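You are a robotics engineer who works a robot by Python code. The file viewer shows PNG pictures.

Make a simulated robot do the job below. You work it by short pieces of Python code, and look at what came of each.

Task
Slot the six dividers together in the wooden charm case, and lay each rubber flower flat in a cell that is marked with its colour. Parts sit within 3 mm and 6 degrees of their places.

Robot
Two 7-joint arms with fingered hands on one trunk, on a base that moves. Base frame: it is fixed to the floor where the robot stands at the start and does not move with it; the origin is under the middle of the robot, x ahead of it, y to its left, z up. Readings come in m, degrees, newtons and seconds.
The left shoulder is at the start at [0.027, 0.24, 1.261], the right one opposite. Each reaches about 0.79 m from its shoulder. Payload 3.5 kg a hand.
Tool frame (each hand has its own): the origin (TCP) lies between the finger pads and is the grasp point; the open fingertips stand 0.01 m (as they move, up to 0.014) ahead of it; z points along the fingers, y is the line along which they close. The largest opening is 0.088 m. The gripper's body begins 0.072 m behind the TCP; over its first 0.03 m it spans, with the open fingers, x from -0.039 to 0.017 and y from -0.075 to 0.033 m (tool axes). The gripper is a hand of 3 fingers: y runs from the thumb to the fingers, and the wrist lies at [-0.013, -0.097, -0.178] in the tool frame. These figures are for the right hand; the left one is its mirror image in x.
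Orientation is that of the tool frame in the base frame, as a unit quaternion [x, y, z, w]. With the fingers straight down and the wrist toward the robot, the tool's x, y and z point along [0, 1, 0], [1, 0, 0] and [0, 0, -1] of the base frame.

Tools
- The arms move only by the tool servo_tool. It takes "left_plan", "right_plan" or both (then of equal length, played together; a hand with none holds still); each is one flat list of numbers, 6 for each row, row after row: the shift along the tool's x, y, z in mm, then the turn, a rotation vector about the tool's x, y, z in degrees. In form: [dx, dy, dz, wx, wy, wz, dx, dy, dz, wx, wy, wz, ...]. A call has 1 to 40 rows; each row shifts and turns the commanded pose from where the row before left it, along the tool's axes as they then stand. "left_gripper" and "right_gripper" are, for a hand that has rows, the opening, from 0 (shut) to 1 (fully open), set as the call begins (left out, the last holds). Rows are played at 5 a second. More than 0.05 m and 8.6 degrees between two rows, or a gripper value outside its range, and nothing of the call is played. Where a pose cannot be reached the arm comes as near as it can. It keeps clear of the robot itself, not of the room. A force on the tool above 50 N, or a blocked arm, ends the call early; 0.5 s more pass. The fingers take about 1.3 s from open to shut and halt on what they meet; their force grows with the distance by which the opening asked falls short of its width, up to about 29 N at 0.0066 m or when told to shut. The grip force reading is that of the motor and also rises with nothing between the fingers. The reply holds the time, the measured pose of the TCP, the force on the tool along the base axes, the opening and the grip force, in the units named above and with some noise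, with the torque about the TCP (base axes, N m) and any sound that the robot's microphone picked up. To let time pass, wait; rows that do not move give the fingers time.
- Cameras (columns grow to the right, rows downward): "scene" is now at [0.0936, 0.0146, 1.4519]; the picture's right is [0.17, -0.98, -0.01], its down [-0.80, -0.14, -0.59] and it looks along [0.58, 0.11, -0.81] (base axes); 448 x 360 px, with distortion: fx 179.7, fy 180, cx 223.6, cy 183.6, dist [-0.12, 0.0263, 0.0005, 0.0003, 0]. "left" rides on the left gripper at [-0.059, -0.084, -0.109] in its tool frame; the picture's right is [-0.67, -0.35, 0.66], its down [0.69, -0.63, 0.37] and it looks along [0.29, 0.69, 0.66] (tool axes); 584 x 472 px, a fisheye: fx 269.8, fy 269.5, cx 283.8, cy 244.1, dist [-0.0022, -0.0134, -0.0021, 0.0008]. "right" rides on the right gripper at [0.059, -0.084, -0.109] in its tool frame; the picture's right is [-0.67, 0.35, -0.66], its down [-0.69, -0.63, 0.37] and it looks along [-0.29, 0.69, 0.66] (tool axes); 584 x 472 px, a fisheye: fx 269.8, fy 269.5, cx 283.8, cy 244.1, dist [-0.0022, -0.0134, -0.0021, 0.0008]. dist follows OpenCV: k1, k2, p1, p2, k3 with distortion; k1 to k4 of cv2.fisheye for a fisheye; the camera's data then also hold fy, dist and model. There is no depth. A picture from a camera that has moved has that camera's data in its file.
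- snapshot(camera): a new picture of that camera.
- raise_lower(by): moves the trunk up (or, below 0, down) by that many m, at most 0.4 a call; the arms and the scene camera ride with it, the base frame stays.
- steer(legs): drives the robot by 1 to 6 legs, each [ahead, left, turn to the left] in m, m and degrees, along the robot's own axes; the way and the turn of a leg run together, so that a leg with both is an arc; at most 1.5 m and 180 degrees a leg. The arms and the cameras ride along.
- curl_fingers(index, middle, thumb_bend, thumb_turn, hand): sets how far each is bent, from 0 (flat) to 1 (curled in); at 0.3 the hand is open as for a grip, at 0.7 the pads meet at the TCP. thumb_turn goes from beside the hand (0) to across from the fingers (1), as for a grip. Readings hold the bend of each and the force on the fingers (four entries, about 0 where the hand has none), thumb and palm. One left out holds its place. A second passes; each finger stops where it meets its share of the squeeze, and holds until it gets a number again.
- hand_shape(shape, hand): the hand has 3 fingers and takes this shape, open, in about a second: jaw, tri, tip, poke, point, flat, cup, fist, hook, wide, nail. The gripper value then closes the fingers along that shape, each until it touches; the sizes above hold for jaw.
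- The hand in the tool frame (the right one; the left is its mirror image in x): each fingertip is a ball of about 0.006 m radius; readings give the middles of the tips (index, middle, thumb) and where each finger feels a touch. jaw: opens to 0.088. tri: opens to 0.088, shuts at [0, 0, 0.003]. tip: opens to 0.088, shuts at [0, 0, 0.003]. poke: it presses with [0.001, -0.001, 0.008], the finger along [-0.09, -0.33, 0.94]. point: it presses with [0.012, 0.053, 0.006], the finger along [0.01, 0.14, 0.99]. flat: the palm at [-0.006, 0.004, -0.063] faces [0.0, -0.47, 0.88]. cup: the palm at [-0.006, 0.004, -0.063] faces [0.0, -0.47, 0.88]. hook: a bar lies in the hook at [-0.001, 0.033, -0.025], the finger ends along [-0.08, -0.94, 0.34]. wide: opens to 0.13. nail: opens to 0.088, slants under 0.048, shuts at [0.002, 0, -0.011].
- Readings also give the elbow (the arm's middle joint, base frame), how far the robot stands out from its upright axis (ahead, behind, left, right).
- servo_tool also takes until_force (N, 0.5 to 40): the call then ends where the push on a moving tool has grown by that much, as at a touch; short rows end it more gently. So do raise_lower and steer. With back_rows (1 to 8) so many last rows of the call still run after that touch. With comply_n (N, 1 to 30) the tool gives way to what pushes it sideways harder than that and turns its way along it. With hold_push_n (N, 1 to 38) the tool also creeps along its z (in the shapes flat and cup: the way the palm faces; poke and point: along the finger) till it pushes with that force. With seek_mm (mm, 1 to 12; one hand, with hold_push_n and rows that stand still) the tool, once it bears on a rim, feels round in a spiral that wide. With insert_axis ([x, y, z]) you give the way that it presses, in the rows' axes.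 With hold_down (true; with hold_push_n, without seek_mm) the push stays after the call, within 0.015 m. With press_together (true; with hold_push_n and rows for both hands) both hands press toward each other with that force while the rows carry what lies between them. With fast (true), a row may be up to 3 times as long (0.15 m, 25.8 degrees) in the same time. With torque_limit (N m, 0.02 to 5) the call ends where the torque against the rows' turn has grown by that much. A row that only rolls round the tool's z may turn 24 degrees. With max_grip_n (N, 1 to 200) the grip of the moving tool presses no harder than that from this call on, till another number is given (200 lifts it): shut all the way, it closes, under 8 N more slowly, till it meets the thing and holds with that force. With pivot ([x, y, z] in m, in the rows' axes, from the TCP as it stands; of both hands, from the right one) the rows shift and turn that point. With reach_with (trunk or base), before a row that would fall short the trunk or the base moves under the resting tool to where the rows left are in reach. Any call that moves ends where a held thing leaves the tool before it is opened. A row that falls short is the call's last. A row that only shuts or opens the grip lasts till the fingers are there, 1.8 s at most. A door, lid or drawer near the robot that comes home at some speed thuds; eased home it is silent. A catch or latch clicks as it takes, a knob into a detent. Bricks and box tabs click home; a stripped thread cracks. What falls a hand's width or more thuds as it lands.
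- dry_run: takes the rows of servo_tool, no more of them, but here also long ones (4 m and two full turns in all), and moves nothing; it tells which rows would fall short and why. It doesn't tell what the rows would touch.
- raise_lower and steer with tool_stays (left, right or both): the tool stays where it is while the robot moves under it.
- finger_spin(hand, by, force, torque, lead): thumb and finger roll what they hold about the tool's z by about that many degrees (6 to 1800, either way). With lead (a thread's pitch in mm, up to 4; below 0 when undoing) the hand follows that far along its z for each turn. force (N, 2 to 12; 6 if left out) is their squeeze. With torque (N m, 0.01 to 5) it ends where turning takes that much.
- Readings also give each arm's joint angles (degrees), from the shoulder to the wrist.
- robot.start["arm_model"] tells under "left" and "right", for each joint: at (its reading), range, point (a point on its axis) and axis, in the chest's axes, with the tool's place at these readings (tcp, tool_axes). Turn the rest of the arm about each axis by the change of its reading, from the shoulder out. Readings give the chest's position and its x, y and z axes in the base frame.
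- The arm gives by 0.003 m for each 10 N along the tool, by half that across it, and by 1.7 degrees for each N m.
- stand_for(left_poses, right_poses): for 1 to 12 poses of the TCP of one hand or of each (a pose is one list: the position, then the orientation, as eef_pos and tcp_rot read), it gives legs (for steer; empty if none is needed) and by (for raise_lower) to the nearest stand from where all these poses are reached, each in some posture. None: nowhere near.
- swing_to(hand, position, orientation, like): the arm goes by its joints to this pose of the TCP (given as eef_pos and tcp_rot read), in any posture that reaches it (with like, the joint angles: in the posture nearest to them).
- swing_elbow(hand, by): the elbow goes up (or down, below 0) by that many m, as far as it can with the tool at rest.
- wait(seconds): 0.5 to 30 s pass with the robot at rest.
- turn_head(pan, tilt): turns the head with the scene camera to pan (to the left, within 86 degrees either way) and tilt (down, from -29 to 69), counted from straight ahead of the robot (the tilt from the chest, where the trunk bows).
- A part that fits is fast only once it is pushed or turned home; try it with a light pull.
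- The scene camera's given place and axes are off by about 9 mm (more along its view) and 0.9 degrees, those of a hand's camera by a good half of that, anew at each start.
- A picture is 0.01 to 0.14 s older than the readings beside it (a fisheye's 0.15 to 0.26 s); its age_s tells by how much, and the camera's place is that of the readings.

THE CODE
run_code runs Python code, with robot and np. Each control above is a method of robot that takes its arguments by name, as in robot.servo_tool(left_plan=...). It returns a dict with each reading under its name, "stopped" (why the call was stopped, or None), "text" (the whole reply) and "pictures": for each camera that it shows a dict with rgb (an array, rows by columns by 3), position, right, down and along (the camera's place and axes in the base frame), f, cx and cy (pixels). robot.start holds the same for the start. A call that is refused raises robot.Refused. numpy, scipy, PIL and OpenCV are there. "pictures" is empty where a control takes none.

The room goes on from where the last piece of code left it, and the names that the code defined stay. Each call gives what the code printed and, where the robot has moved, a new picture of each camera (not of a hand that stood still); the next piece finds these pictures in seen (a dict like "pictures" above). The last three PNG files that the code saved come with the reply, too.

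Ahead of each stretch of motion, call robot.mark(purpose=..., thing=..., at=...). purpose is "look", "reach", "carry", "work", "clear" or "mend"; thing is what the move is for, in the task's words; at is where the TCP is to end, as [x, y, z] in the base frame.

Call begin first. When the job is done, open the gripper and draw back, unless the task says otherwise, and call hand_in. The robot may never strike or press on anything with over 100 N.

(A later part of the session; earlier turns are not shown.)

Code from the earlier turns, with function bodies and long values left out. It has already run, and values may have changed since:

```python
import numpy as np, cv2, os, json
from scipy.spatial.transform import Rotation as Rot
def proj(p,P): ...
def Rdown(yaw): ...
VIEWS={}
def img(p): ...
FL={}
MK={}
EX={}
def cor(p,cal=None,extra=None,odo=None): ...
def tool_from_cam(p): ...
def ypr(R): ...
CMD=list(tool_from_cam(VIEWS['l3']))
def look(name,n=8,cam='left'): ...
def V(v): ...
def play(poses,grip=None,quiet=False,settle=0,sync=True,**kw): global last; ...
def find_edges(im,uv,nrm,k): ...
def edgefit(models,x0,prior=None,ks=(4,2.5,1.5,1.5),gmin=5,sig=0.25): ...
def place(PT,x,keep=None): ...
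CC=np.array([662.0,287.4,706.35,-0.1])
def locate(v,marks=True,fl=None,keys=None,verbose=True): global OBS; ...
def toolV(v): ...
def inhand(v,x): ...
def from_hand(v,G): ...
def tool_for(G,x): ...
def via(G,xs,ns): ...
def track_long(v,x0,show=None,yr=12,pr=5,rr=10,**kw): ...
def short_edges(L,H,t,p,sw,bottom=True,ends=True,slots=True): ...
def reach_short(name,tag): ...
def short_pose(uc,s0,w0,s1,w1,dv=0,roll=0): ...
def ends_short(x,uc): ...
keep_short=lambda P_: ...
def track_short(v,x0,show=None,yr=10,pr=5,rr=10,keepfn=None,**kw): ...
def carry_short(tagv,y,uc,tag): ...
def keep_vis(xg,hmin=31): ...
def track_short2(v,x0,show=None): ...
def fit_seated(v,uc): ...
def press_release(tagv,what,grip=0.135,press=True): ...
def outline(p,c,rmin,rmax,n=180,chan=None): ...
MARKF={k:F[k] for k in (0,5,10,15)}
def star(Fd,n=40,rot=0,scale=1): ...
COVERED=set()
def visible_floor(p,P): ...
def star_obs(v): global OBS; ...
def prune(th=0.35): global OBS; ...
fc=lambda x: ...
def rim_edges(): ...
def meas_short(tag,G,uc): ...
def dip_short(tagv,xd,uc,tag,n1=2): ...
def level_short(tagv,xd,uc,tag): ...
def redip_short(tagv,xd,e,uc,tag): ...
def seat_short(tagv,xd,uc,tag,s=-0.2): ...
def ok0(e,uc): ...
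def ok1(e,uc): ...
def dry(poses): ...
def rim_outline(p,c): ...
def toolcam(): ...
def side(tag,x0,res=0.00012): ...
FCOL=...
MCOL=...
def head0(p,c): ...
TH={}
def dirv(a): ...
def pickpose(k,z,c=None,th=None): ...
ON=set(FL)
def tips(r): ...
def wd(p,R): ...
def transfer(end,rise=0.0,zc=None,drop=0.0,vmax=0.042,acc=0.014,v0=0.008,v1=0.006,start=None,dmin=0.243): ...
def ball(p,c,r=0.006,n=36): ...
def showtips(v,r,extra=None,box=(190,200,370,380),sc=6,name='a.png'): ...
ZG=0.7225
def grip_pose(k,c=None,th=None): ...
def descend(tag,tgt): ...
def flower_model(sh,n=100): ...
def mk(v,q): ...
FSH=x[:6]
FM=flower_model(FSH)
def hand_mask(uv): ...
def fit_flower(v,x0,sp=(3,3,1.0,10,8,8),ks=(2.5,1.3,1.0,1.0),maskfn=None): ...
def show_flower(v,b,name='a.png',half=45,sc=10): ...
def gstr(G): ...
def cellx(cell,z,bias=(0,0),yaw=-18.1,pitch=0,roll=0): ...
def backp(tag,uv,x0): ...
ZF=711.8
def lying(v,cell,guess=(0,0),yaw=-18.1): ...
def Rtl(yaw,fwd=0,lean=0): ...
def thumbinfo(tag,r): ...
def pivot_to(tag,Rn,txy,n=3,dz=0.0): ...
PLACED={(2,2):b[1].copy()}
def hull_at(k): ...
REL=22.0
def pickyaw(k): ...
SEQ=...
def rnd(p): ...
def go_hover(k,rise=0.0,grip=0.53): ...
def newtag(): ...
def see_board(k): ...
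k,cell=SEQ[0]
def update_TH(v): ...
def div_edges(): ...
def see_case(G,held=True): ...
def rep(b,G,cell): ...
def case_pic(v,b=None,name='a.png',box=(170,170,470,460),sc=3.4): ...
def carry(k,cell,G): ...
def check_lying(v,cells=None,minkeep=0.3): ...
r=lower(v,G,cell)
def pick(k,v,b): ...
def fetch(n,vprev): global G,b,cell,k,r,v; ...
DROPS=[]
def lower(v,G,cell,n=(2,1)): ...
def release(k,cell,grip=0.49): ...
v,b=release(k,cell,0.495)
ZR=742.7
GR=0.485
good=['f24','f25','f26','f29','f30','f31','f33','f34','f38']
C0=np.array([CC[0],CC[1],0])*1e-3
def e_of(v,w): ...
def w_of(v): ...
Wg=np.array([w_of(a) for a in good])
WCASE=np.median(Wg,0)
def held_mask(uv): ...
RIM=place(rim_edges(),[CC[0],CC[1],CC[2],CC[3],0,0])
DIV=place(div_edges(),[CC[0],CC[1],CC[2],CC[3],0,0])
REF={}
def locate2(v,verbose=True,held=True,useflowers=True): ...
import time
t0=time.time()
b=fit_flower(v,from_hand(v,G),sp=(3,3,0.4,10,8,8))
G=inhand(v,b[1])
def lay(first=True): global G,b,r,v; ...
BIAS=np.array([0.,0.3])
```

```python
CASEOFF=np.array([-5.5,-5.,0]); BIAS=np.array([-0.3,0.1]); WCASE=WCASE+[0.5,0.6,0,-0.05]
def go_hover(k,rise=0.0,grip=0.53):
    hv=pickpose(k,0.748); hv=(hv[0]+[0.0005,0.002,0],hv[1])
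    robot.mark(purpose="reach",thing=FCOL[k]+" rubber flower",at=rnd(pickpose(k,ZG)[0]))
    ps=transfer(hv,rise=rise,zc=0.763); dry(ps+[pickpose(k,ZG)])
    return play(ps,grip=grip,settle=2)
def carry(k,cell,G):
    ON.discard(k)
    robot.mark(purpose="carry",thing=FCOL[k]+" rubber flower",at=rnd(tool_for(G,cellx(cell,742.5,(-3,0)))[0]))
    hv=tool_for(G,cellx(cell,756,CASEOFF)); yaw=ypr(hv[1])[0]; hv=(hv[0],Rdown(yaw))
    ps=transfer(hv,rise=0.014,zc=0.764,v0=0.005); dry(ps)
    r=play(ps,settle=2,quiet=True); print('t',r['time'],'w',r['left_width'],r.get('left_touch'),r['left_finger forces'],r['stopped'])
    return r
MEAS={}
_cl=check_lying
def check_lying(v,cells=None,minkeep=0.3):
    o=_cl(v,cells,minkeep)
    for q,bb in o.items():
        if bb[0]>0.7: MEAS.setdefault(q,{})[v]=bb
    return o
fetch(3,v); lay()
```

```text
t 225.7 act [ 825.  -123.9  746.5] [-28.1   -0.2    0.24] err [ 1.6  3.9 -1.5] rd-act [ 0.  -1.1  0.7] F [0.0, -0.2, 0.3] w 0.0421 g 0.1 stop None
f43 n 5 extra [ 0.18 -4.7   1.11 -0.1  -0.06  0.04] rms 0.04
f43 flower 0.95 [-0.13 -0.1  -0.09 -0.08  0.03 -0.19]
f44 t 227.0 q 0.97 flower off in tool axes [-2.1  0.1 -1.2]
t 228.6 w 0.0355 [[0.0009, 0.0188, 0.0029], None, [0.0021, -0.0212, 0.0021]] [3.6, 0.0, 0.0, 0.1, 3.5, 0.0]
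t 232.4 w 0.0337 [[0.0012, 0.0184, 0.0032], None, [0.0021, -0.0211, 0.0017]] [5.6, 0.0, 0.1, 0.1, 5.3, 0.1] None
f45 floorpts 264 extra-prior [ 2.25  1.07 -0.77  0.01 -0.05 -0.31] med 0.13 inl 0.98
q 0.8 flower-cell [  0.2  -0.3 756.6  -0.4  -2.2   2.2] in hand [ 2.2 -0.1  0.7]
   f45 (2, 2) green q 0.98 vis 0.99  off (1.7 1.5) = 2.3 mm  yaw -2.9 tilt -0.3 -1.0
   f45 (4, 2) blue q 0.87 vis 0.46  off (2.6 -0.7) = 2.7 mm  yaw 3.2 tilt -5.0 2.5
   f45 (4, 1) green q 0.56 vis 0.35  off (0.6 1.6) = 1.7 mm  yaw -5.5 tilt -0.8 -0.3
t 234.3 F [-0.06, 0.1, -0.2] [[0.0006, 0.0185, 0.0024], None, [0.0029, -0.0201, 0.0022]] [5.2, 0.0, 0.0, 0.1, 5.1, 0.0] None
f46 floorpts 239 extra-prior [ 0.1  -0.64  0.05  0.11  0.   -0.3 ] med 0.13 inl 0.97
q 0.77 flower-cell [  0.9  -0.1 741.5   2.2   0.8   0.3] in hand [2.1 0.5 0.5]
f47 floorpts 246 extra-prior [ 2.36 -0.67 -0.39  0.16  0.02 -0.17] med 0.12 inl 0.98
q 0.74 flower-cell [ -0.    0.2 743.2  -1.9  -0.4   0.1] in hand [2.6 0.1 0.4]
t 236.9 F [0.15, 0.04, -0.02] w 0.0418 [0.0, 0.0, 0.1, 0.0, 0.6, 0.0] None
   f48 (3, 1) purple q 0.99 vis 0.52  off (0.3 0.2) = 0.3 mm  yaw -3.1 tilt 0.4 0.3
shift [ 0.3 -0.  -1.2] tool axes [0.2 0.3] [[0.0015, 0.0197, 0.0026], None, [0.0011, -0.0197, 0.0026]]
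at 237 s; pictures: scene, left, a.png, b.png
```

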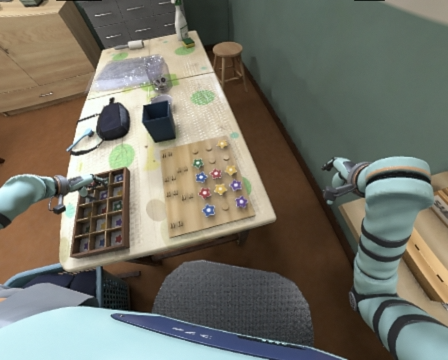

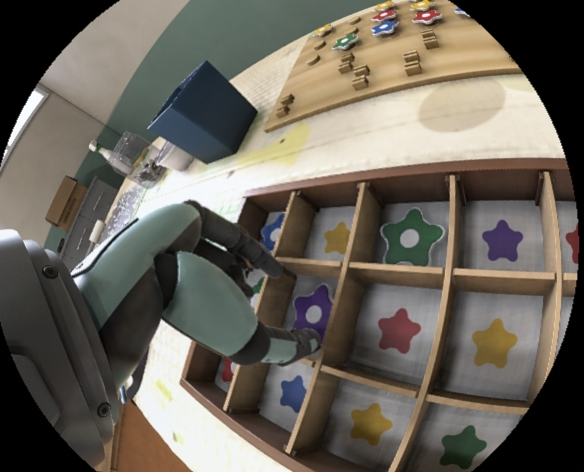

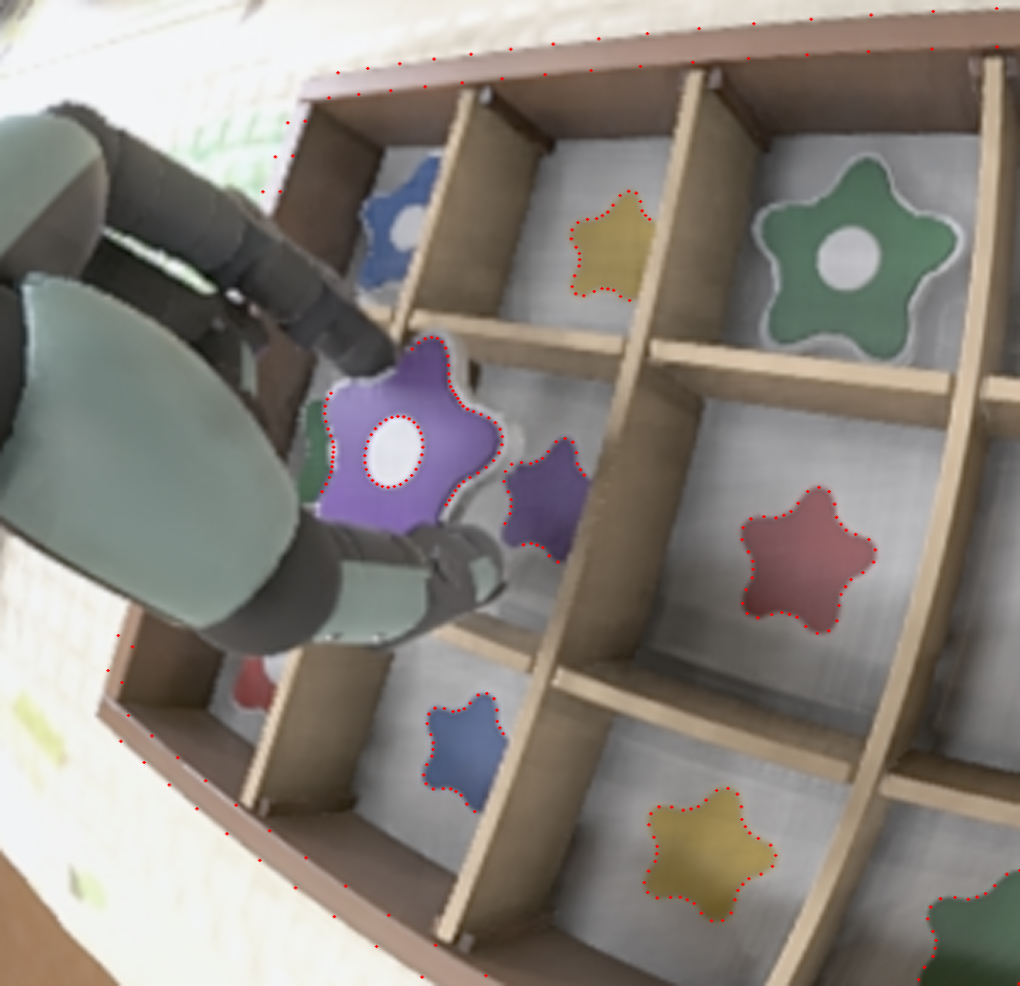

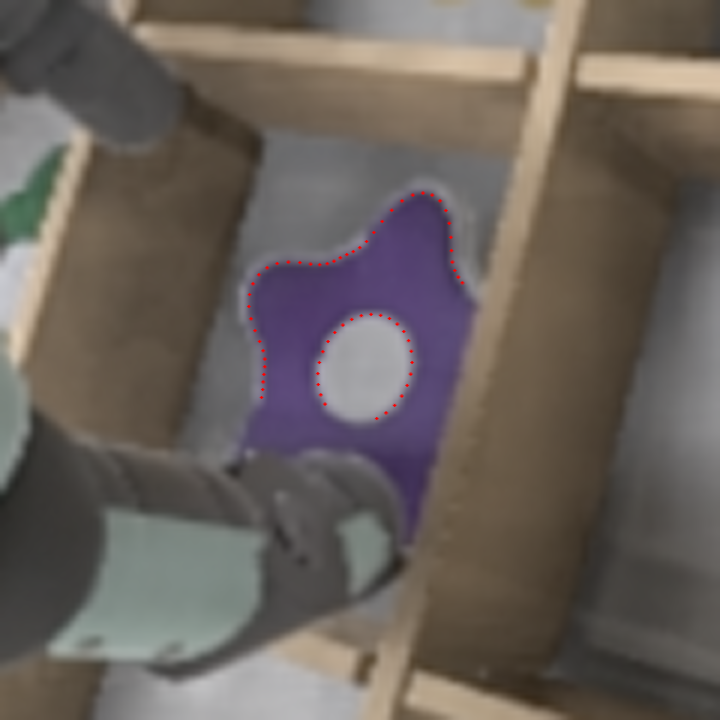

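```python
YAIM=-17.0; WCASE[3]=0.4; WCASE[0]+=0.6
def lower(v,G,cell,n=(2,1)):
    CMD[:]=toolV(v); x=from_hand(v,G); zmid=max(x[2]-8,ZR+2.5)
    ps=via(G,[cellx(cell,zmid,BIAS,YAIM),cellx(cell,ZR,BIAS,YAIM)],n)
    r=play(ps,settle=2,sync=False,quiet=True); print('t',r['time'],'F',r.get('left_mean force'),r.get('left_touch'),r['left_finger forces'],r['stopped'])
    return r
def lay(first=True):
    global G,v,b,r
    if first: r=lower(v,G,cell); v,b,G=see_case(G); rep(b,G,cell)
    for it in range(2):
        d=b[1]-cellx(cell,ZR,BIAS,YAIM)
        if np.hypot(d[0],d[1])<1.4 and abs(d[3])<2.8 and max(abs(d[4]),abs(d[5]))<3 and -1.5<d[2]<2.5: break
        CMD[:]=toolV(v); r=play(via(G,[cellx(cell,ZR,BIAS,YAIM)],[1]),settle=2,sync=False,quiet=True); v,b,G=see_case(G); rep(b,G,cell)
    d=b[1]-cellx(cell,ZR,BIAS,YAIM); assert b[0]>0.55 and np.hypot(d[0],d[1])<1.7 and abs(d[3])<3.5,'not centred'
    pre=b[1]-cellx(cell,0); tch=r.get('left_touch'); Rt=toolV(v)[1]
    v,b=release(k,cell,GR); post=b[1]-cellx(cell,0); s=Rt.T@np.array([*(post-pre)[:2],0])
    DROPS.append((cell,pre.round(1),post.round(1),(G[0]*1e3).round(1),tch)); print('shift',(post-pre)[[0,1,3]].round(1),'tool axes',s[:2].round(1),tch)
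    show_flower(v,b,'b.png',half=60,sc=6)
fetch(4,v); lay()
```

```text
t 241.3 act [ 826.9 -184.7  747.2] [-70.92   0.19  -0.15] err [ 2.4 -1.5 -0.8] rd-act [-0.  -0.4  0.4] F [-0.7, 0.0, 0.0] w 0.0424 g 0.1 stop None
f49 n 4 extra [-0.65 -3.12  0.44  0.08  0.08 -0.01] rms 0.10
f49 flower 0.88 [-0.2  -0.05 -0.09  0.53 -0.39  0.46]
f50 t 242.6 q 0.78 flower off in tool axes [-0.3  1.6  0.2]
t 243.7 w 0.0365 [[0.0003, 0.0204, 0.0032], None, [0.0021, -0.021, 0.0027]] [3.3, 0.1, 0.0, 0.0, 3.2, 0.0]
t 248.0 w 0.0343 [[0.0007, 0.0184, 0.0036], None, [0.0011, -0.0196, 0.0023]] [4.6, 0.1, 0.0, 0.0, 4.4, 0.0] None
f51 floorpts 256 extra-prior [ 0.01  1.01 -0.   -0.2   0.02 -0.18] med 0.10 inl 0.97
q 0.72 flower-cell [  4.4  -0.8 754.9   0.7  -1.5  -0.6] in hand [0.7 0.1 0.7]
   f51 (2, 2) green q 0.97 vis 0.76  off (1.2 1.1) = 1.7 mm  yaw -3.0 tilt 0.4 -1.0
   f51 (4, 2) blue q 0.99 vis 0.53  off (2.3 -1.2) = 2.6 mm  yaw 0.1 tilt 0.0 -1.0
   f51 (4, 1) green q 0.98 vis 0.92  off (0.7 0.5) = 0.9 mm  yaw -2.1 tilt -0.7 -0.7
   f51 (3, 1) purple q 0.97 vis 1.00  off (-0.4 0.1) = 0.4 mm  yaw -3.2 tilt -0.5 -0.7
t 249.1 F [0.3, -0.63, 0.69] [[-0.0005, 0.0186, 0.0034], None, [-0.0002, -0.0216, 0.003]] [5.3, 0.0, 0.0, 0.1, 6.0, 0.1] None
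f52 floorpts 243 extra-prior [-0.3  -2.28 -0.85 -0.09  0.02 -0.27] med 0.11 inl 0.98
q 0.66 flower-cell [ -1.1  -0.9 743.2   1.7  -0.6  -0.9] in hand [0.9 0.2 0.5]
t 251.7 F [-0.09, -0.44, 2.17] w 0.0389 [7.1, 0.1, 0.0, 0.1, 6.8, 0.0] None
   f53 (3, 2) yellow q 0.24 vis 0.95  off (-8.7 -7.1) = 11.3 mm  yaw -3.8 tilt 7.6 0.2
shift [-7.6 -6.2 -5.5] tool axes [-4.8  8.5] [[-0.0005, 0.0186, 0.0034], None, [-0.0002, -0.0216, 0.003]]
at 252 s; pictures: scene, left, a.png, b.png
```

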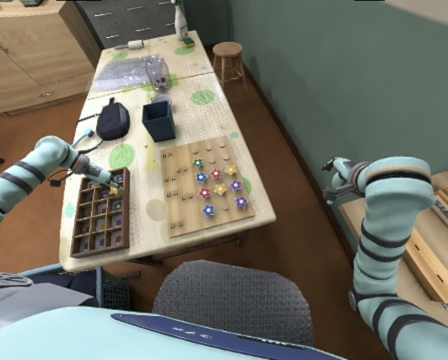

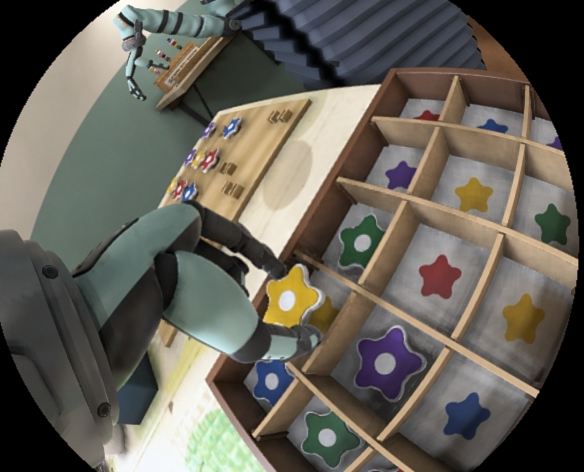

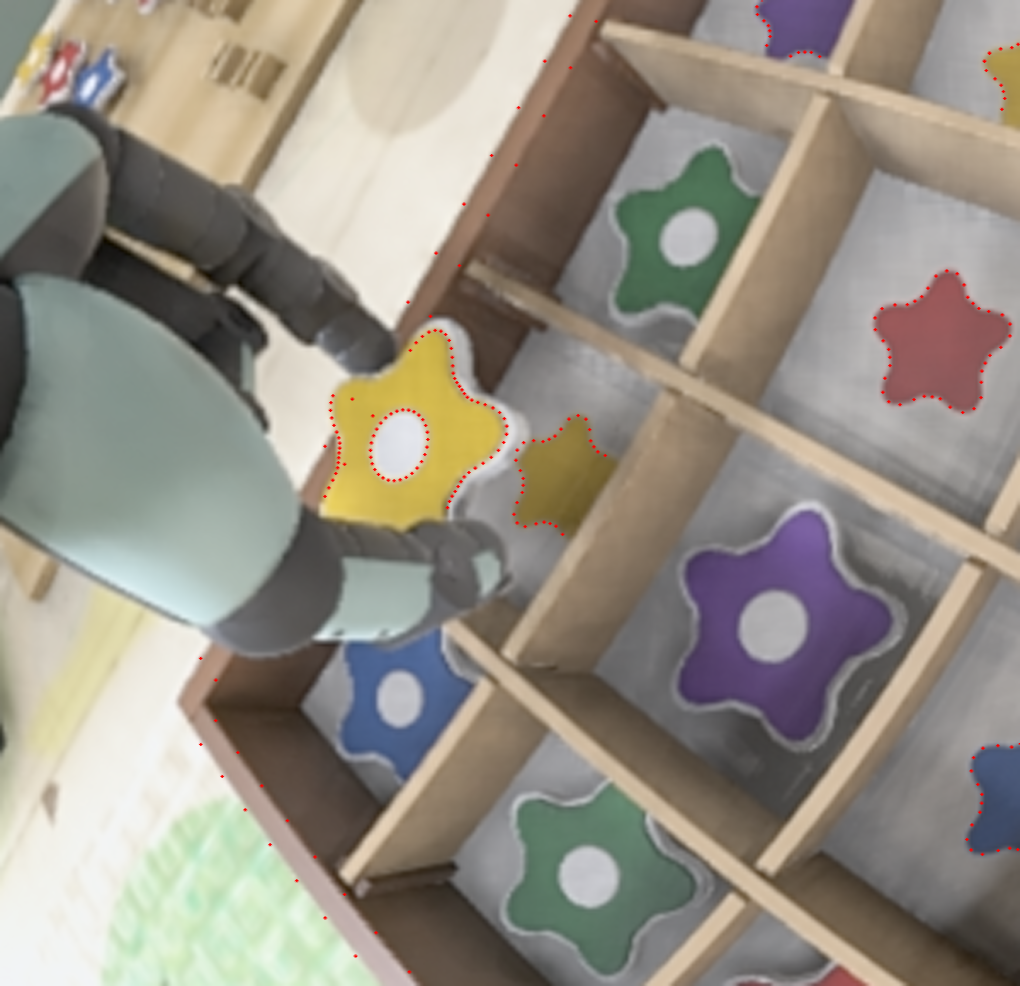

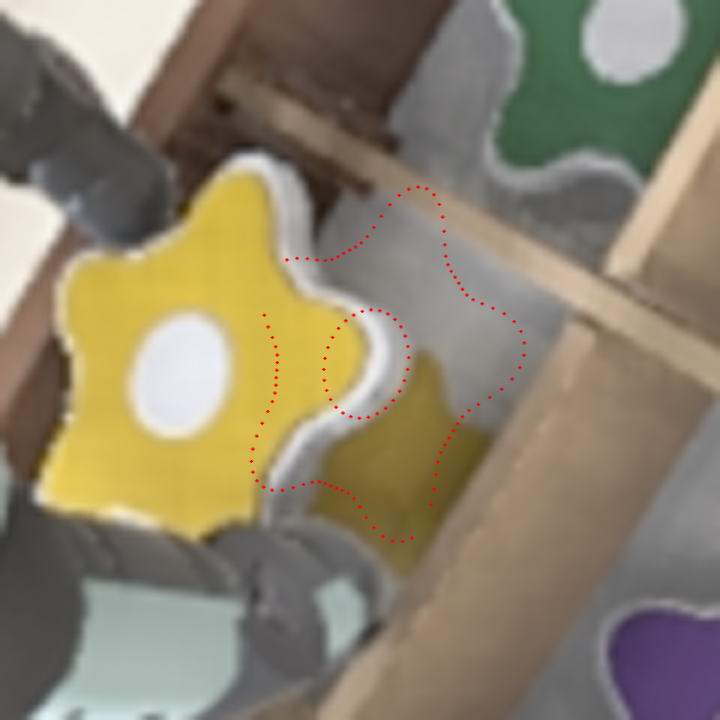

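```python
DROPS.pop(); COVERED.discard(cell); PLACED.pop(cell); MEAS.pop(cell,None)
locate2(v); b=fit_flower(v,from_hand(v,G),sp=(3,3,0.6,10,8,8)); G=inhand(v,b[1]); rep(b,G,cell); print(ypr(toolV(v)[1]))
assert b[0]>0.55
robot.mark(purpose="mend",thing="yellow rubber flower",at=rnd(tool_for(G,cellx(cell,746.8,(-3,0),YAIM))[0]))
CMD[:]=toolV(v)
r=play([tuple(CMD)],grip=0.0,max_grip_n=6,sync=False); print(r.get('left_touch'),r['left_finger forces'])
r=play(via(G,[cellx(cell,746.8,(0,0),YAIM)],[1]),settle=2,sync=False); print(r.get('left_touch'),r['left_finger forces'],r.get('left_mean force'))
v,b,G=see_case(G); rep(b,G,cell); case_pic(v,b)
```

```text
f53 floorpts 241 extra-prior [-0.07 -1.21 -0.43 -0.1   0.   -0.2 ] med 0.10 inl 0.93
q 0.77 flower-cell [ -1.4  -1.2 744.7   0.8  -1.5  -1.1] in hand [0.7 0.3 0.4]
[-111.27235568    0.14114363   -1.54783181]
t 252.5 act [712.8 230.6 743. ] [-111.4     0.28   -1.67] err [-3.8 -0.2 -2.2] rd-act [-0.8  0.1  1.2] F [-0.5, -1.1, 1.4] w 0.0361 g 5.0 stop None
[[0.0012, 0.0189, 0.0036], None, [0.0013, -0.022, 0.0041]] [3.3, 0.0, 0.0, 0.0, 4.0, 0.1]
t 253.5 act [713.5 234.3 745.8] [-110.95    1.37   -2.9 ] err [-4.5  2.3 -1.5] rd-act [-0.4 -2.3  1.2] F [0.0, -0.6, 0.0] w 0.0345 g 3.2 stop None
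[[0.0007, 0.0187, 0.0033], None, [0.0014, -0.0194, 0.0027]] [2.7, 0.0, 0.0, 0.1, 2.5, 0.0] [-0.11, -0.12, 0.48]
f54 floorpts 250 extra-prior [ 0.28 -1.7  -0.01 -0.09  0.03 -0.2 ] med 0.10 inl 0.94
q 0.69 flower-cell [  1.5   1.3 745.1   0.1  -0.4   0.4] in hand [ 2.2 -0.1  0.4]
at 253 s; pictures: scene, left, a.png
```

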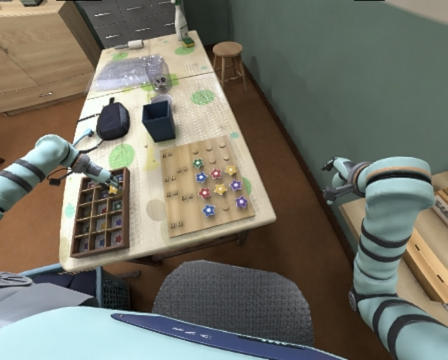

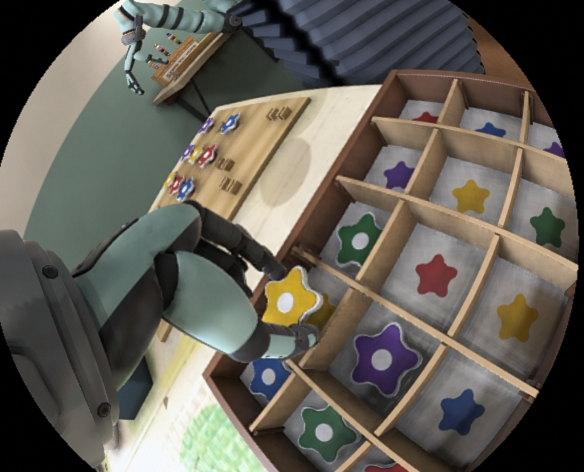

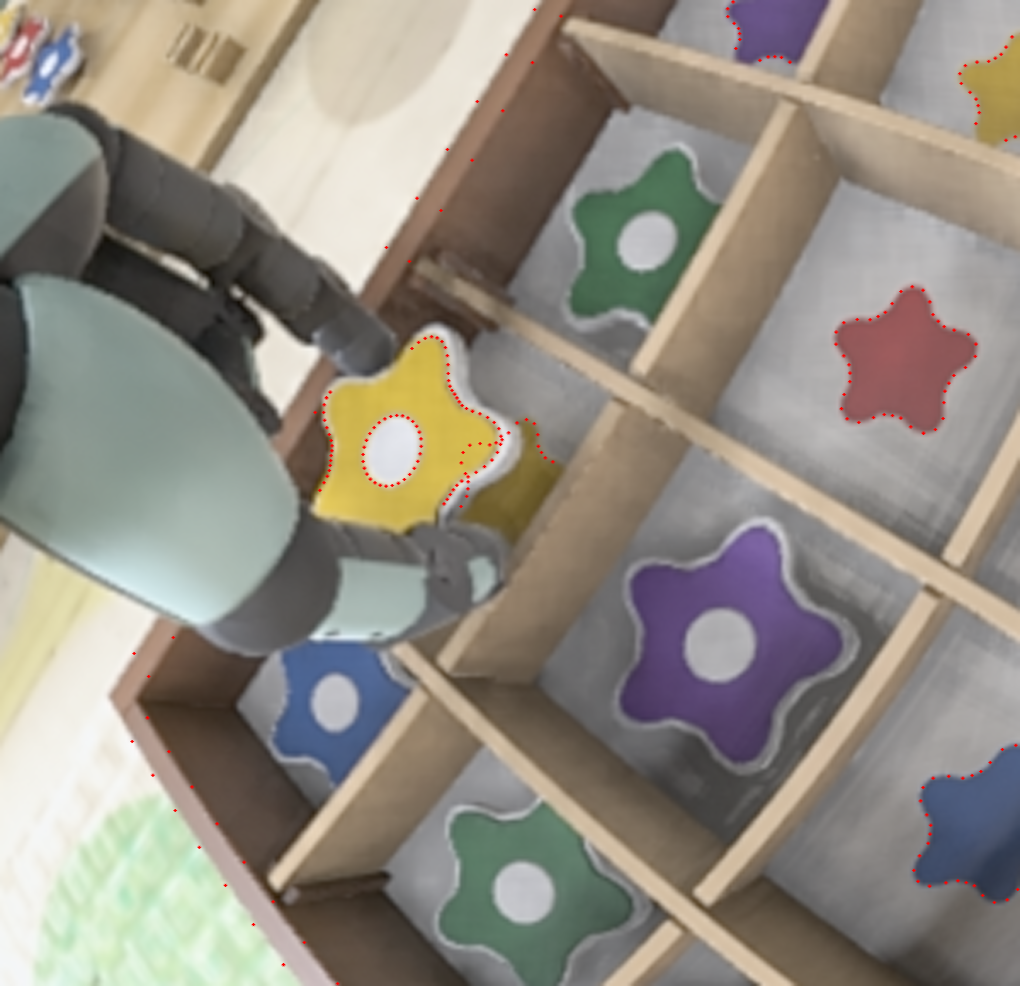

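```python
ZR0=ZR; ZR=748.0; BIAS0=BIAS; BIAS=np.array([0.,0.2]); GR=0.48
try: lay(False)
finally: ZR=ZR0; BIAS=BIAS0; GR=0.485
```

```text
f55 floorpts 254 extra-prior [-1.47 -0.88 -0.79 -0.21 -0.05  0.01] med 0.11 inl 0.95
q 0.7 flower-cell [ -0.1  -0.4 747.7   1.1   0.1   0.1] in hand [ 2.2 -0.3  0.2]
t 255.5 F [-0.09, 0.25, -0.09] w 0.0417 [0.0, 0.1, 0.1, 0.0, 0.1, 0.0] None
   f56 (3, 2) yellow q 0.91 vis 0.59  off (0.5 -1.3) = 1.4 mm  yaw -0.3 tilt 0.3 0.5
shift [ 0.5 -0.9 -1.4] tool axes [0.8 0.7] [[0.0011, 0.0192, 0.0035], None, [0.0018, -0.0205, 0.0027]]
at 256 s; pictures: scene, left, b.png
```

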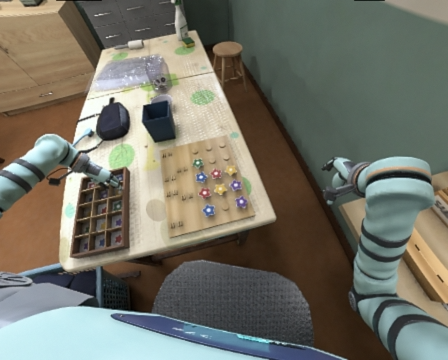

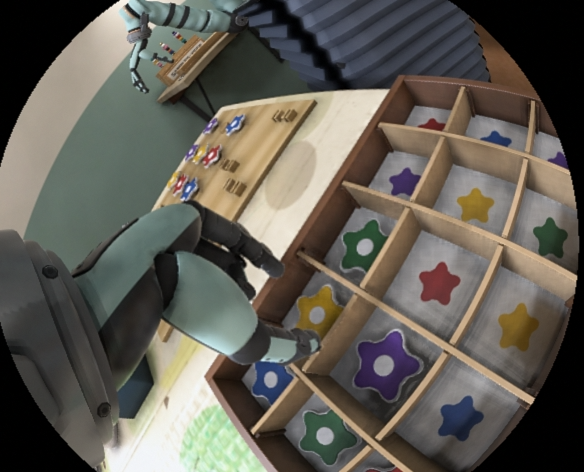

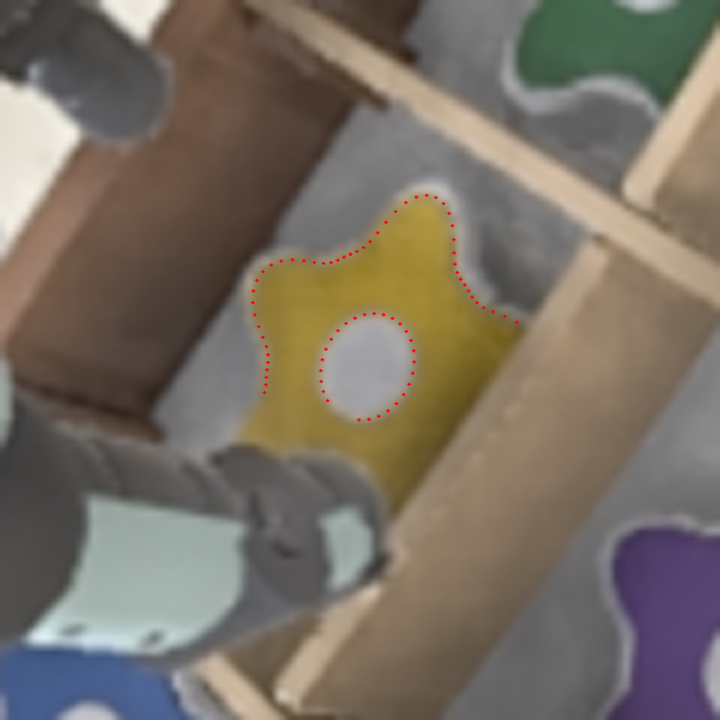

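```python
for q in ON: TH[q]=pickyaw(q)+REL
print({q:(round(TH[q],1),round(pickyaw(q),1)) for q in sorted(ON)})
for a in ['f24','f25','f26','f29','f30','f34','f38','f41','f42','f46','f48','f52','f55','f56']: _=[MEAS.setdefault(q,{}).__setitem__(a,None) for q in PLACED]
WHEN={(2,2):24,(4,2):26,(4,1):34,(4,0):42,(3,1):48,(3,2):56}
def multi(q,views,zfree=True,z=None,verbose=True):
    x0=PLACED[q].copy(); x0[4:]=0; x0[2]=ZF if z is None else z; ms=[]; used=[]
    for a in views:
        if int(a[1:])<WHEN.get(q,0): continue
        p=V(a); Pw=place(FM,x0)[0]; uv=proj(p,Pw); keep=visible_floor(p,Pw)&(np.hypot(uv[:,0]-283.8,uv[:,1]-244.1)<275)
        if int(a[1:])!=WHEN.get(q,0): keep&=~held_mask(uv)
        if keep.mean()>0.45: ms.append((p,lambda x,keep=keep:place(FM,x,keep))); used.append(a)
    x,sd,med,_=edgefit(ms,x0,prior=lambda x:(x-x0)/np.array([5,5,3 if zfree else 0.001,10,3,3]),ks=(1.5,1.0,1.0),gmin=5)
    d=x-cellx(q,0)
    if verbose: print(q,MCOL[q],'off (%.2f %.2f) = %.2f  z %.2f yaw %.1f tilt %.1f %.1f'%(d[0],d[1],np.hypot(d[0],d[1]),d[2],d[3],d[4],d[5]),'sd',sd[:3].round(2),'med %.2f'%med,len(used))
    return x
allv=['f24','f25','f26','f29','f30','f34','f38','f41','f42','f45','f46','f48','f51','f52','f55','f56']
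for q in PLACED: multi(q,allv)
```

```text
{(0, 0): (np.float64(5.9), np.float64(-16.1)), (0, 2): (np.float64(-22.6), np.float64(-44.6)), (1, 0): (np.float64(-54.9), np.float64(-76.9)), (1, 1): (np.float64(-42.9), np.float64(-64.9)), (1, 2): (np.float64(3.2), np.float64(-18.8)), (2, 0): (np.float64(-25.9), np.float64(-47.9)), (2, 1): (np.float64(0.1), np.float64(-21.9)), (2, 2): (np.float64(-51.6), np.float64(-73.6)), (3, 0): (np.float64(-46.0), np.float64(-68.0))}
(2, 2) green off (1.41 1.82) = 2.31  z 712.75 yaw -2.8 tilt 0.3 -0.6 sd [0.01 0.01 0.02] med 0.12 16
(4, 2) blue off (1.85 -0.56) = 1.94  z 712.77 yaw 0.2 tilt 0.7 -1.1 sd [0.04 0.03 0.06] med 0.17 12
(4, 1) green off (0.20 0.74) = 0.77  z 712.86 yaw -2.0 tilt 0.5 -0.6 sd [0.05 0.03 0.08] med 0.12 8
(4, 0) red off (0.26 0.03) = 0.26  z 711.38 yaw -1.5 tilt 0.8 0.3 sd [0.52 0.09 0.76] med 0.10 1
(3, 1) purple off (-0.48 0.33) = 0.58  z 712.76 yaw -3.2 tilt 0.6 -0.1 sd [0.02 0.02 0.07] med 0.09 5
(3, 2) yellow off (0.29 -0.29) = 0.41  z 713.42 yaw -0.3 tilt 0.8 1.3 sd [0.09 0.45 0.69] med 0.11 1
at 256 s; pictures: none, as the robot has not moved
```

```python
ZF=712.8; BIAS=np.array([0.3,0.0])
def refresh(views):
    for q in PLACED:
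        x=multi(q,views,zfree=False,verbose=False); x[4:]=0; PLACED[q]=x; REF[q]=x.copy()
refresh(allv)
def see_board(k):
    v=newtag(); look(v); locate(v,marks=False,fl=list(ON),verbose=False)
    b=fit_flower(v,[*(FL[k]*1e3),TH[k],0,0],sp=(2,2,0.3,5,1,1)); print(v,'extra',EX[v].round(1),'flower',round(b[0],2),(b[1]-[*(FL[k]*1e3),TH[k],0,0]).round(2))
    return v,b
_carry=carry
def carry(k,cell,G):
    y=ypr(tool_for(G,cellx(cell,756))[1])[0]; assert -50<y<-30,y
    return _carry(k,cell,G)
_rel=release
def release(k,cell,grip):
    v,b=_rel(k,cell,grip); WHEN[cell]=int(v[1:]); allv.append(v); assert b[0]>0.6,'flower not seen lying'
    return v,b
fetch(5,v); allv.append(v); lay()
```

```text
t 258.8 act [693.6 -75.9 746.5] [-47.92  -0.08   0.05] err [-0.1 -1.1 -1.5] rd-act [ 0.7 -2.3 -0.2] F [-0.6, 0.0, 0.0] w 0.0418 g 0.0 stop None
f57 extra [-0.7 -2.   0.5 -0.1  0.   0.1] flower 0.97 [-0.13 -0.04 -0.03 -0.2  -0.13  0.3 ]
f58 t 260.1 q 0.83 flower off in tool axes [-1.2  1.8  1. ]
t 261.7 w 0.0353 [[0.0013, 0.0193, 0.0027], None, [0.0024, -0.0206, 0.0024]] [3.3, 0.0, 0.0, 0.0, 3.2, 0.0]
t 266.1 w 0.0338 [[0.0008, 0.0199, 0.0027], None, [0.0015, -0.019, 0.0031]] [4.9, 0.0, 0.0, 0.1, 4.7, 0.0] None
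f59 floorpts 455 extra-prior [ 1.28  0.13  0.15 -0.03  0.06 -0.16] med 0.14 inl 0.89
q 0.8 flower-cell [  3.9  -1.3 756.9  -0.9  -1.5   2.7] in hand [3.  0.7 0.6]
   f59 (2, 2) green q 0.93 vis 0.73  off (1.4 1.9) = 2.4 mm  yaw -3.3 tilt 0.7 -0.4
   f59 (4, 2) blue q 0.70 vis 0.42  off (1.6 -0.5) = 1.7 mm  yaw 4.4 tilt -3.7 3.3
   f59 (4, 1) green q 0.82 vis 0.42  off (-0.2 0.7) = 0.7 mm  yaw 2.7 tilt -3.9 3.3
   f59 (4, 0) red q 0.35 vis 0.40  off (1.5 -0.0) = 1.5 mm  yaw -3.4 tilt 0.7 -9.5
   f59 (3, 1) purple q 0.95 vis 0.78  off (-0.5 0.3) = 0.5 mm  yaw -3.0 tilt 1.4 -0.1
   f59 (3, 2) yellow q 0.64 vis 0.60  off (0.7 -0.8) = 1.0 mm  yaw -0.8 tilt -2.9 2.4
t 267.2 F [0.15, 0.28, -0.57] [[0.0008, 0.0192, 0.0034], None, [0.0015, -0.0187, 0.0032]] [4.9, 0.0, 0.0, 0.0, 4.7, 0.1] None
f60 floorpts 420 extra-prior [ 0.83  0.25  0.48 -0.1  -0.11 -0.28] med 0.15 inl 0.92
q 0.8 flower-cell [  0.3  -1.2 743.8   0.7   0.5   0. ] in hand [3.  0.6 0.4]
t 268.9 F [0.7, -0.15, 0.18] w 0.0419 [0.1, 0.1, 0.0, 0.0, 2.1, 0.1] None
   f61 (3, 0) blue q 1.00 vis 0.55  off (-0.2 -1.3) = 1.3 mm  yaw 0.1 tilt 1.5 0.1
shift [-0.6 -0.1 -0.6] tool axes [-0.4 -0.4] [[0.0008, 0.0192, 0.0034], None, [0.0015, -0.0187, 0.0032]]
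at 269 s; pictures: scene, left, a.png, b.png
```

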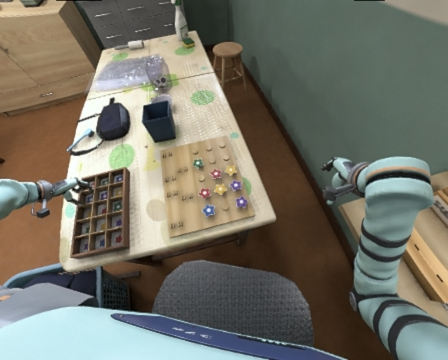

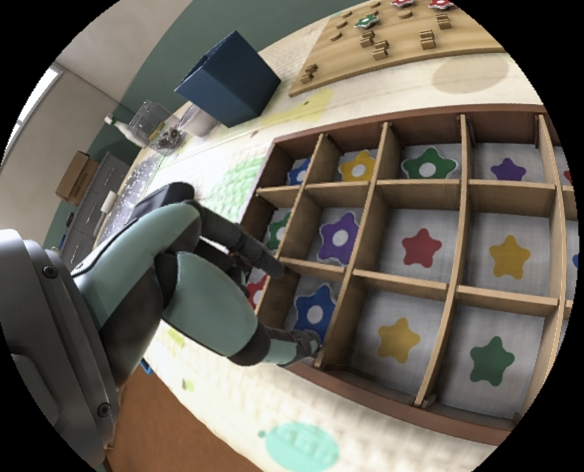

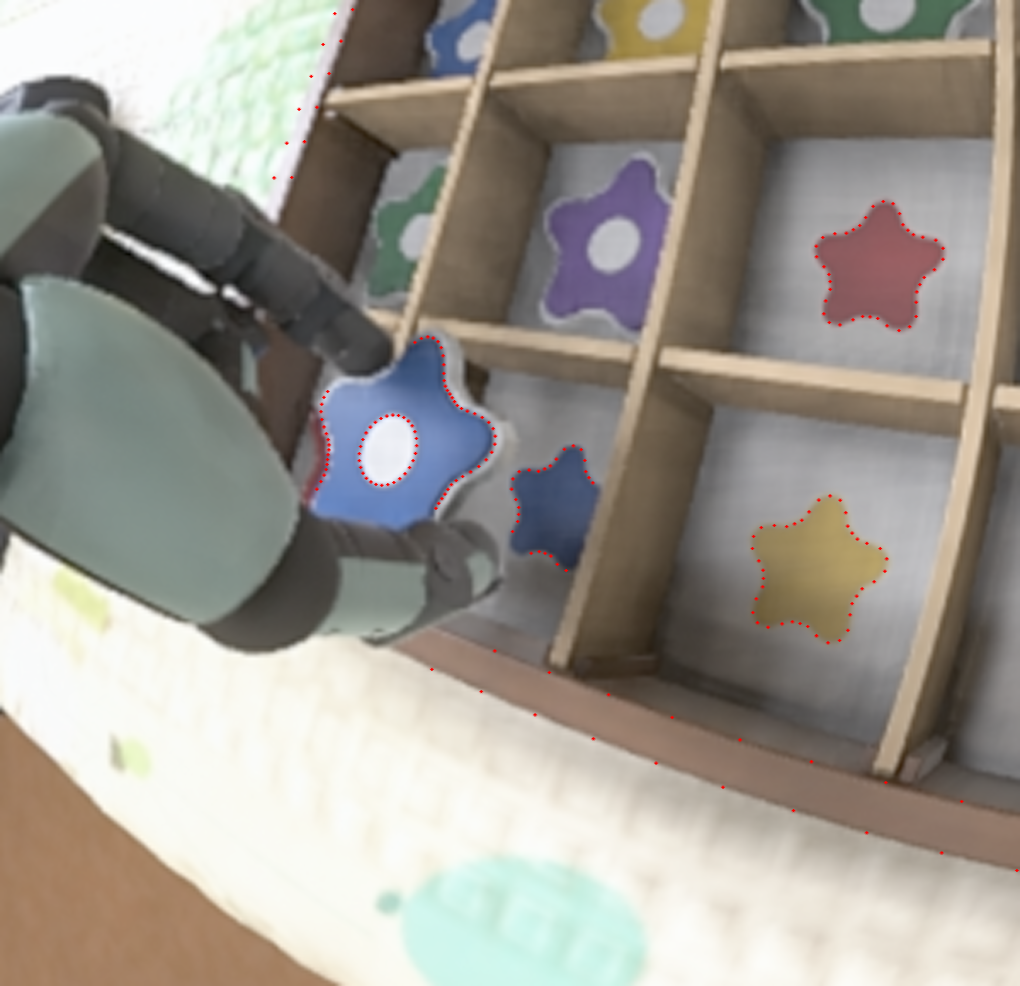

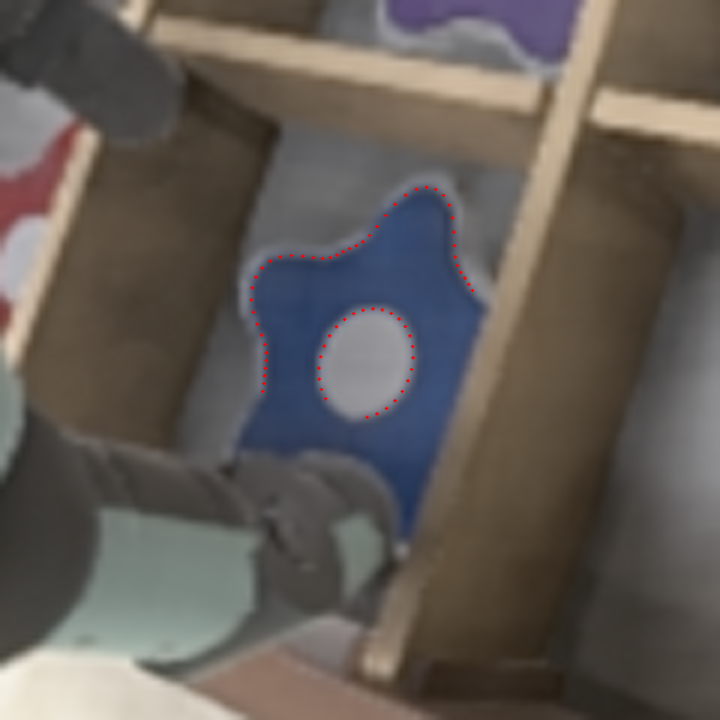

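```python
OFF=-0.0005; CASEOFF=np.array([-8.,-4.2,0]); WCASE[3]=0.3
def pick(k,v,b):
    c=b[1][:3]*1e-3; th=b[1][3]-REL; assert abs(th-pickyaw(k))<6
    tg=grip_pose(k,c,th); tg=(tg[0]+tg[1]@np.array([-0.0002,0.0008,0]),tg[1])
    r=play(descend(v,tg),grip=0.53,settle=2,sync=False,quiet=True)
    v2=newtag(); look(v2); locate(v2,marks=False,fl=list(ON),verbose=False)
    b2=fit_flower(v2,b[1],sp=(2,2,0.3,5,1,1)); G=inhand(v2,b2[1]); e=G[0]*1e3-np.array([OFF*1e3,-0.6,ZG*1e3-721.7])
    print(v2,'t',r['time'],'q',round(b2[0],2),'flower off in tool axes',e.round(1))
    CMD[:]=toolV(v2); assert np.abs(e).max()<3 and b2[0]>0.6,'too far off'
    if e[0]>1.3 or e[0]<-1.7 or abs(e[1])>2.0 or e[2]>1.1 or e[2]<-1.6:
        r=play([(CMD[0]+CMD[1]@e*1e-3,CMD[1])],sync=False,quiet=True); G=(G[0]-e*1e-3,G[1])
    r=play([tuple(CMD)],grip=0.0,max_grip_n=6,sync=False,quiet=True)
    print('t',r['time'],'w',r['left_width'],r.get('left_touch'),r['left_finger forces'])
    assert 0.03<r['left_width']<0.041,'bad grip'
    return G,r
def fetch(n,vprev):
    global k,cell,G,v,b,r
    k,cell=SEQ[n]; assert k in ON and cell not in PLACED; CMD[:]=tool_from_cam(VIEWS[vprev])
    r=go_hover(k,rise=0.016,grip=None)
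    v,b=see_board(k); assert b[0]>0.6
    G,r=pick(k,v,b)
    r=carry(k,cell,G); assert not r['stopped'] and r['left_width']>0.028
    v,b,G=see_case(G); rep(b,G,cell); allv.append(v); assert b[0]>0.55
def nxt(n):
    refresh(allv[-12:]+['f24','f29','f38','f42','f51']) if False else None
    fetch(n,v); lay(); REF[cell]=np.concatenate([PLACED[cell][:4],[0,0]]); check_lying(v,[q for q in PLACED if q!=cell],0.7)
REF[cell]=np.concatenate([PLACED[cell][:4],[0,0]])
nxt(6)
```

```text
t 273.5 act [ 694.9 -129.1  748. ] [-21.99  -0.04   0.02] err [ 0.2  0.7 -0. ] rd-act [-1.1 -0.8  0.8] F [0.1, 0.3, 0.2] w 0.0424 g 0.1 stop None
f62 extra [-1.4 -2.1  0.6  0.   0.  -0. ] flower 0.99 [-0.08 -0.04 -0.21 -0.06  0.2   0.13]
f63 t 274.8 q 0.97 flower off in tool axes [ 0.1  0.4 -0.7]
t 275.9 w 0.0367 [[0.0012, 0.0203, 0.0028], None, [0.0018, -0.0203, 0.0014]] [2.9, 0.0, 0.1, 0.0, 3.0, 0.0]
t 280.3 w 0.0315 [[0.0008, 0.0194, 0.0048], None, [0.0004, -0.0207, 0.0034]] [5.2, 0.1, 0.0, 0.1, 4.9, 0.0] None
f64 floorpts 374 extra-prior [ 2.16  0.9  -0.01  0.05 -0.18 -0.33] med 0.14 inl 0.96
q 0.88 flower-cell [ -1.8  -0.  755.4   0.7   0.5   1.1] in hand [2.  0.2 0. ]
t 281.3 F [-0.04, -0.03, -0.17] [[0.0012, 0.0193, 0.0037], None, [0.0014, -0.0195, 0.0034]] [5.2, 0.1, 0.0, 0.0, 4.8, 0.0] None
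f65 floorpts 337 extra-prior [ 4.05 -1.12  1.74  0.1  -0.02 -0.27] med 0.14 inl 0.95
q 0.81 flower-cell [  1.7  -1.4 743.3   1.1  -0.3   0.8] in hand [ 2.1  0.1 -0.2]
f66 floorpts 338 extra-prior [ 2.53 -0.48  0.53  0.05  0.02 -0.27] med 0.15 inl 0.96
q 0.81 flower-cell [  0.4  -0.1 742.4   1.6  -1.3   0.7] in hand [ 2.2  0.2 -0.2]
t 283.6 F [1.1, -0.24, 0.58] w 0.0433 [0.5, 0.0, 0.1, 0.0, 3.3, 0.0] None
   f67 (2, 1) red q 0.97 vis 0.55  off (1.0 0.3) = 1.0 mm  yaw 0.4 tilt 1.1 -0.2
shift [ 0.5  0.3 -1.3] tool axes [0.6 0.2] [[0.0015, 0.0182, 0.0041], None, [0.0015, -0.0202, 0.0033]]
   f67 (2, 2) green q 0.90 vis 0.72  off (1.5 1.8) = 2.3 mm  yaw -2.9 tilt 1.3 -0.9
at 284 s; pictures: scene, left, b.png
```

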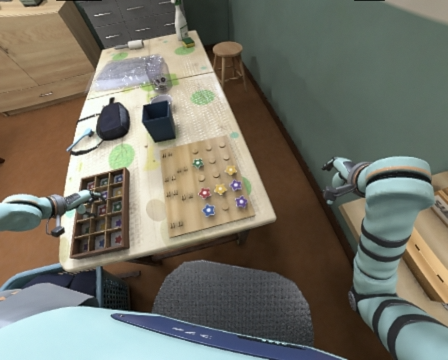

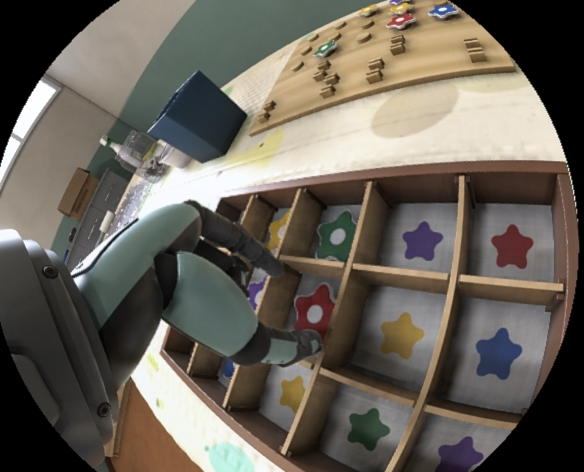

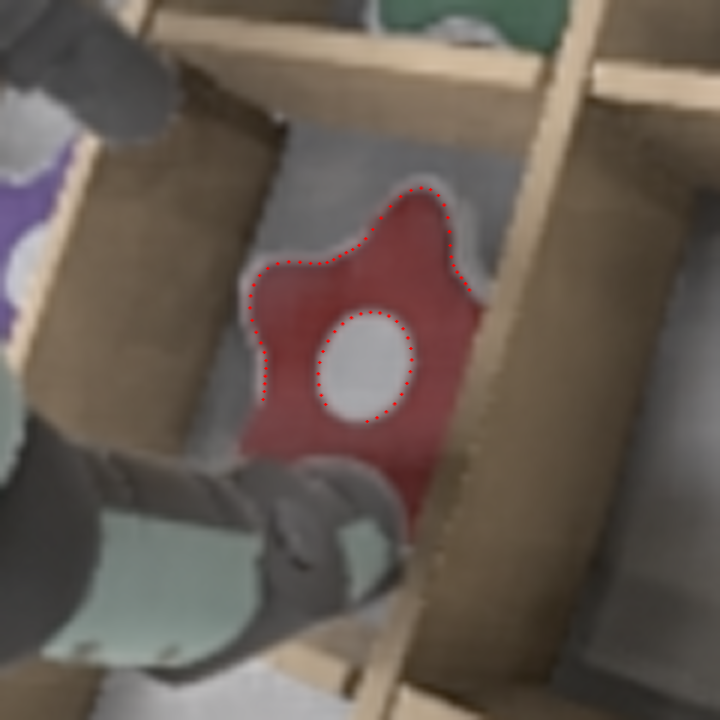

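```python
ZR=744.6; GR=0.48; BIAS=np.array([0.2,0.0]); FF=np.array([-0.4,1.0])
def lower(v,G,cell,n=(2,1)):
    CMD[:]=toolV(v); x=from_hand(v,G); zmid=max(x[2]-7,ZR+2.5)
    ps=via(G,[cellx(cell,zmid,BIAS+FF,YAIM),cellx(cell,ZR,BIAS+FF,YAIM)],n)
    r=play(ps,settle=2,sync=False,quiet=True); print('t',r['time'],'F',r.get('left_mean force'),r.get('left_touch'),r['left_finger forces'],r['stopped'])
    return r
def track():
    global WCASE,CASEOFF
    n=int(v[1:]); ws=np.array([w_of('f%d'%i) for i in (n,n-1,n-2)]); WCASE=0.3*WCASE+0.7*ws.mean(0)
    CASEOFF=np.array([-WCASE[0]-1.7,-WCASE[1]-3.4,0]); print('case offset',WCASE.round(1))
track()
def nxt(n):
    fetch(n,v); lay(); REF[cell]=np.concatenate([PLACED[cell][:4],[0,0]]); check_lying(v,[q for q in PLACED if q!=cell],0.7); track()
nxt(7)
```

```text
case offset [ 6.3 -0.2  0.1  0.1]
t 288.0 act [ 695.8 -184.6  748.7] [-73.43  -0.32  -0.51] err [-0.1  0.8  0.7] rd-act [0.7 0.5 0.3] F [-0.9, -0.2, -0.2] w 0.0427 g 0.1 stop None
f68 extra [-2.3 -2.8  1.  -0.1 -0.  -0. ] flower 0.82 [-0.29  0.05 -0.05 -0.35  0.31  0.28]
f69 t 289.3 q 0.77 flower off in tool axes [-1.1 -0.6 -1.7]
t 291.1 w 0.0348 [[0.001, 0.0204, 0.004], None, [0.0013, -0.0218, 0.0024]] [3.8, 0.0, 0.0, 0.0, 3.6, 0.0]
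t 296.2 w 0.031 [[0.0021, 0.0183, 0.0028], None, [0.0019, -0.0203, 0.0035]] [5.4, 0.1, 0.0, 0.1, 5.5, 0.1] None
f70 floorpts 437 extra-prior [ 2.95  1.88  0.28 -0.15 -0.01 -0.23] med 0.16 inl 0.94
q 0.63 flower-cell [  6.9   2.8 757.6  -3.5  -1.3   1.7] in hand [ 4.5 -1.   1. ]
t 297.3 F [0.05, -0.47, 0.07] [[0.0021, 0.0185, 0.0026], None, [0.0018, -0.0192, 0.0033]] [5.4, 0.1, 0.0, 0.0, 5.3, 0.0] None
f71 floorpts 401 extra-prior [ 2.4   3.01 -0.67 -0.19  0.16 -0.35] med 0.15 inl 0.94
q 0.73 flower-cell [ -0.5  -0.2 744.9   1.    1.3   0.8] in hand [ 4.6 -1.   0.9]
t 298.8 F [-0.14, 0.08, 0.07] w 0.0419 [0.0, 0.0, 0.0, 0.1, 0.1, 0.1] None
   f72 (2, 0) yellow q 0.91 vis 0.52  off (-1.8 -1.9) = 2.6 mm  yaw 0.0 tilt 2.4 -0.3
shift [-1.3 -1.6 -0.9] tool axes [-2.1 -0.1] [[0.0021, 0.0185, 0.0026], None, [0.0018, -0.0192, 0.0033]]
   f72 (2, 1) red q 0.68 vis 0.77  off (1.0 0.3) = 1.0 mm  yaw 1.9 tilt -3.9 4.3
case offset [ 7.8  1.1 -0.2 -0.1]
at 299 s; pictures: scene, left, b.png
```

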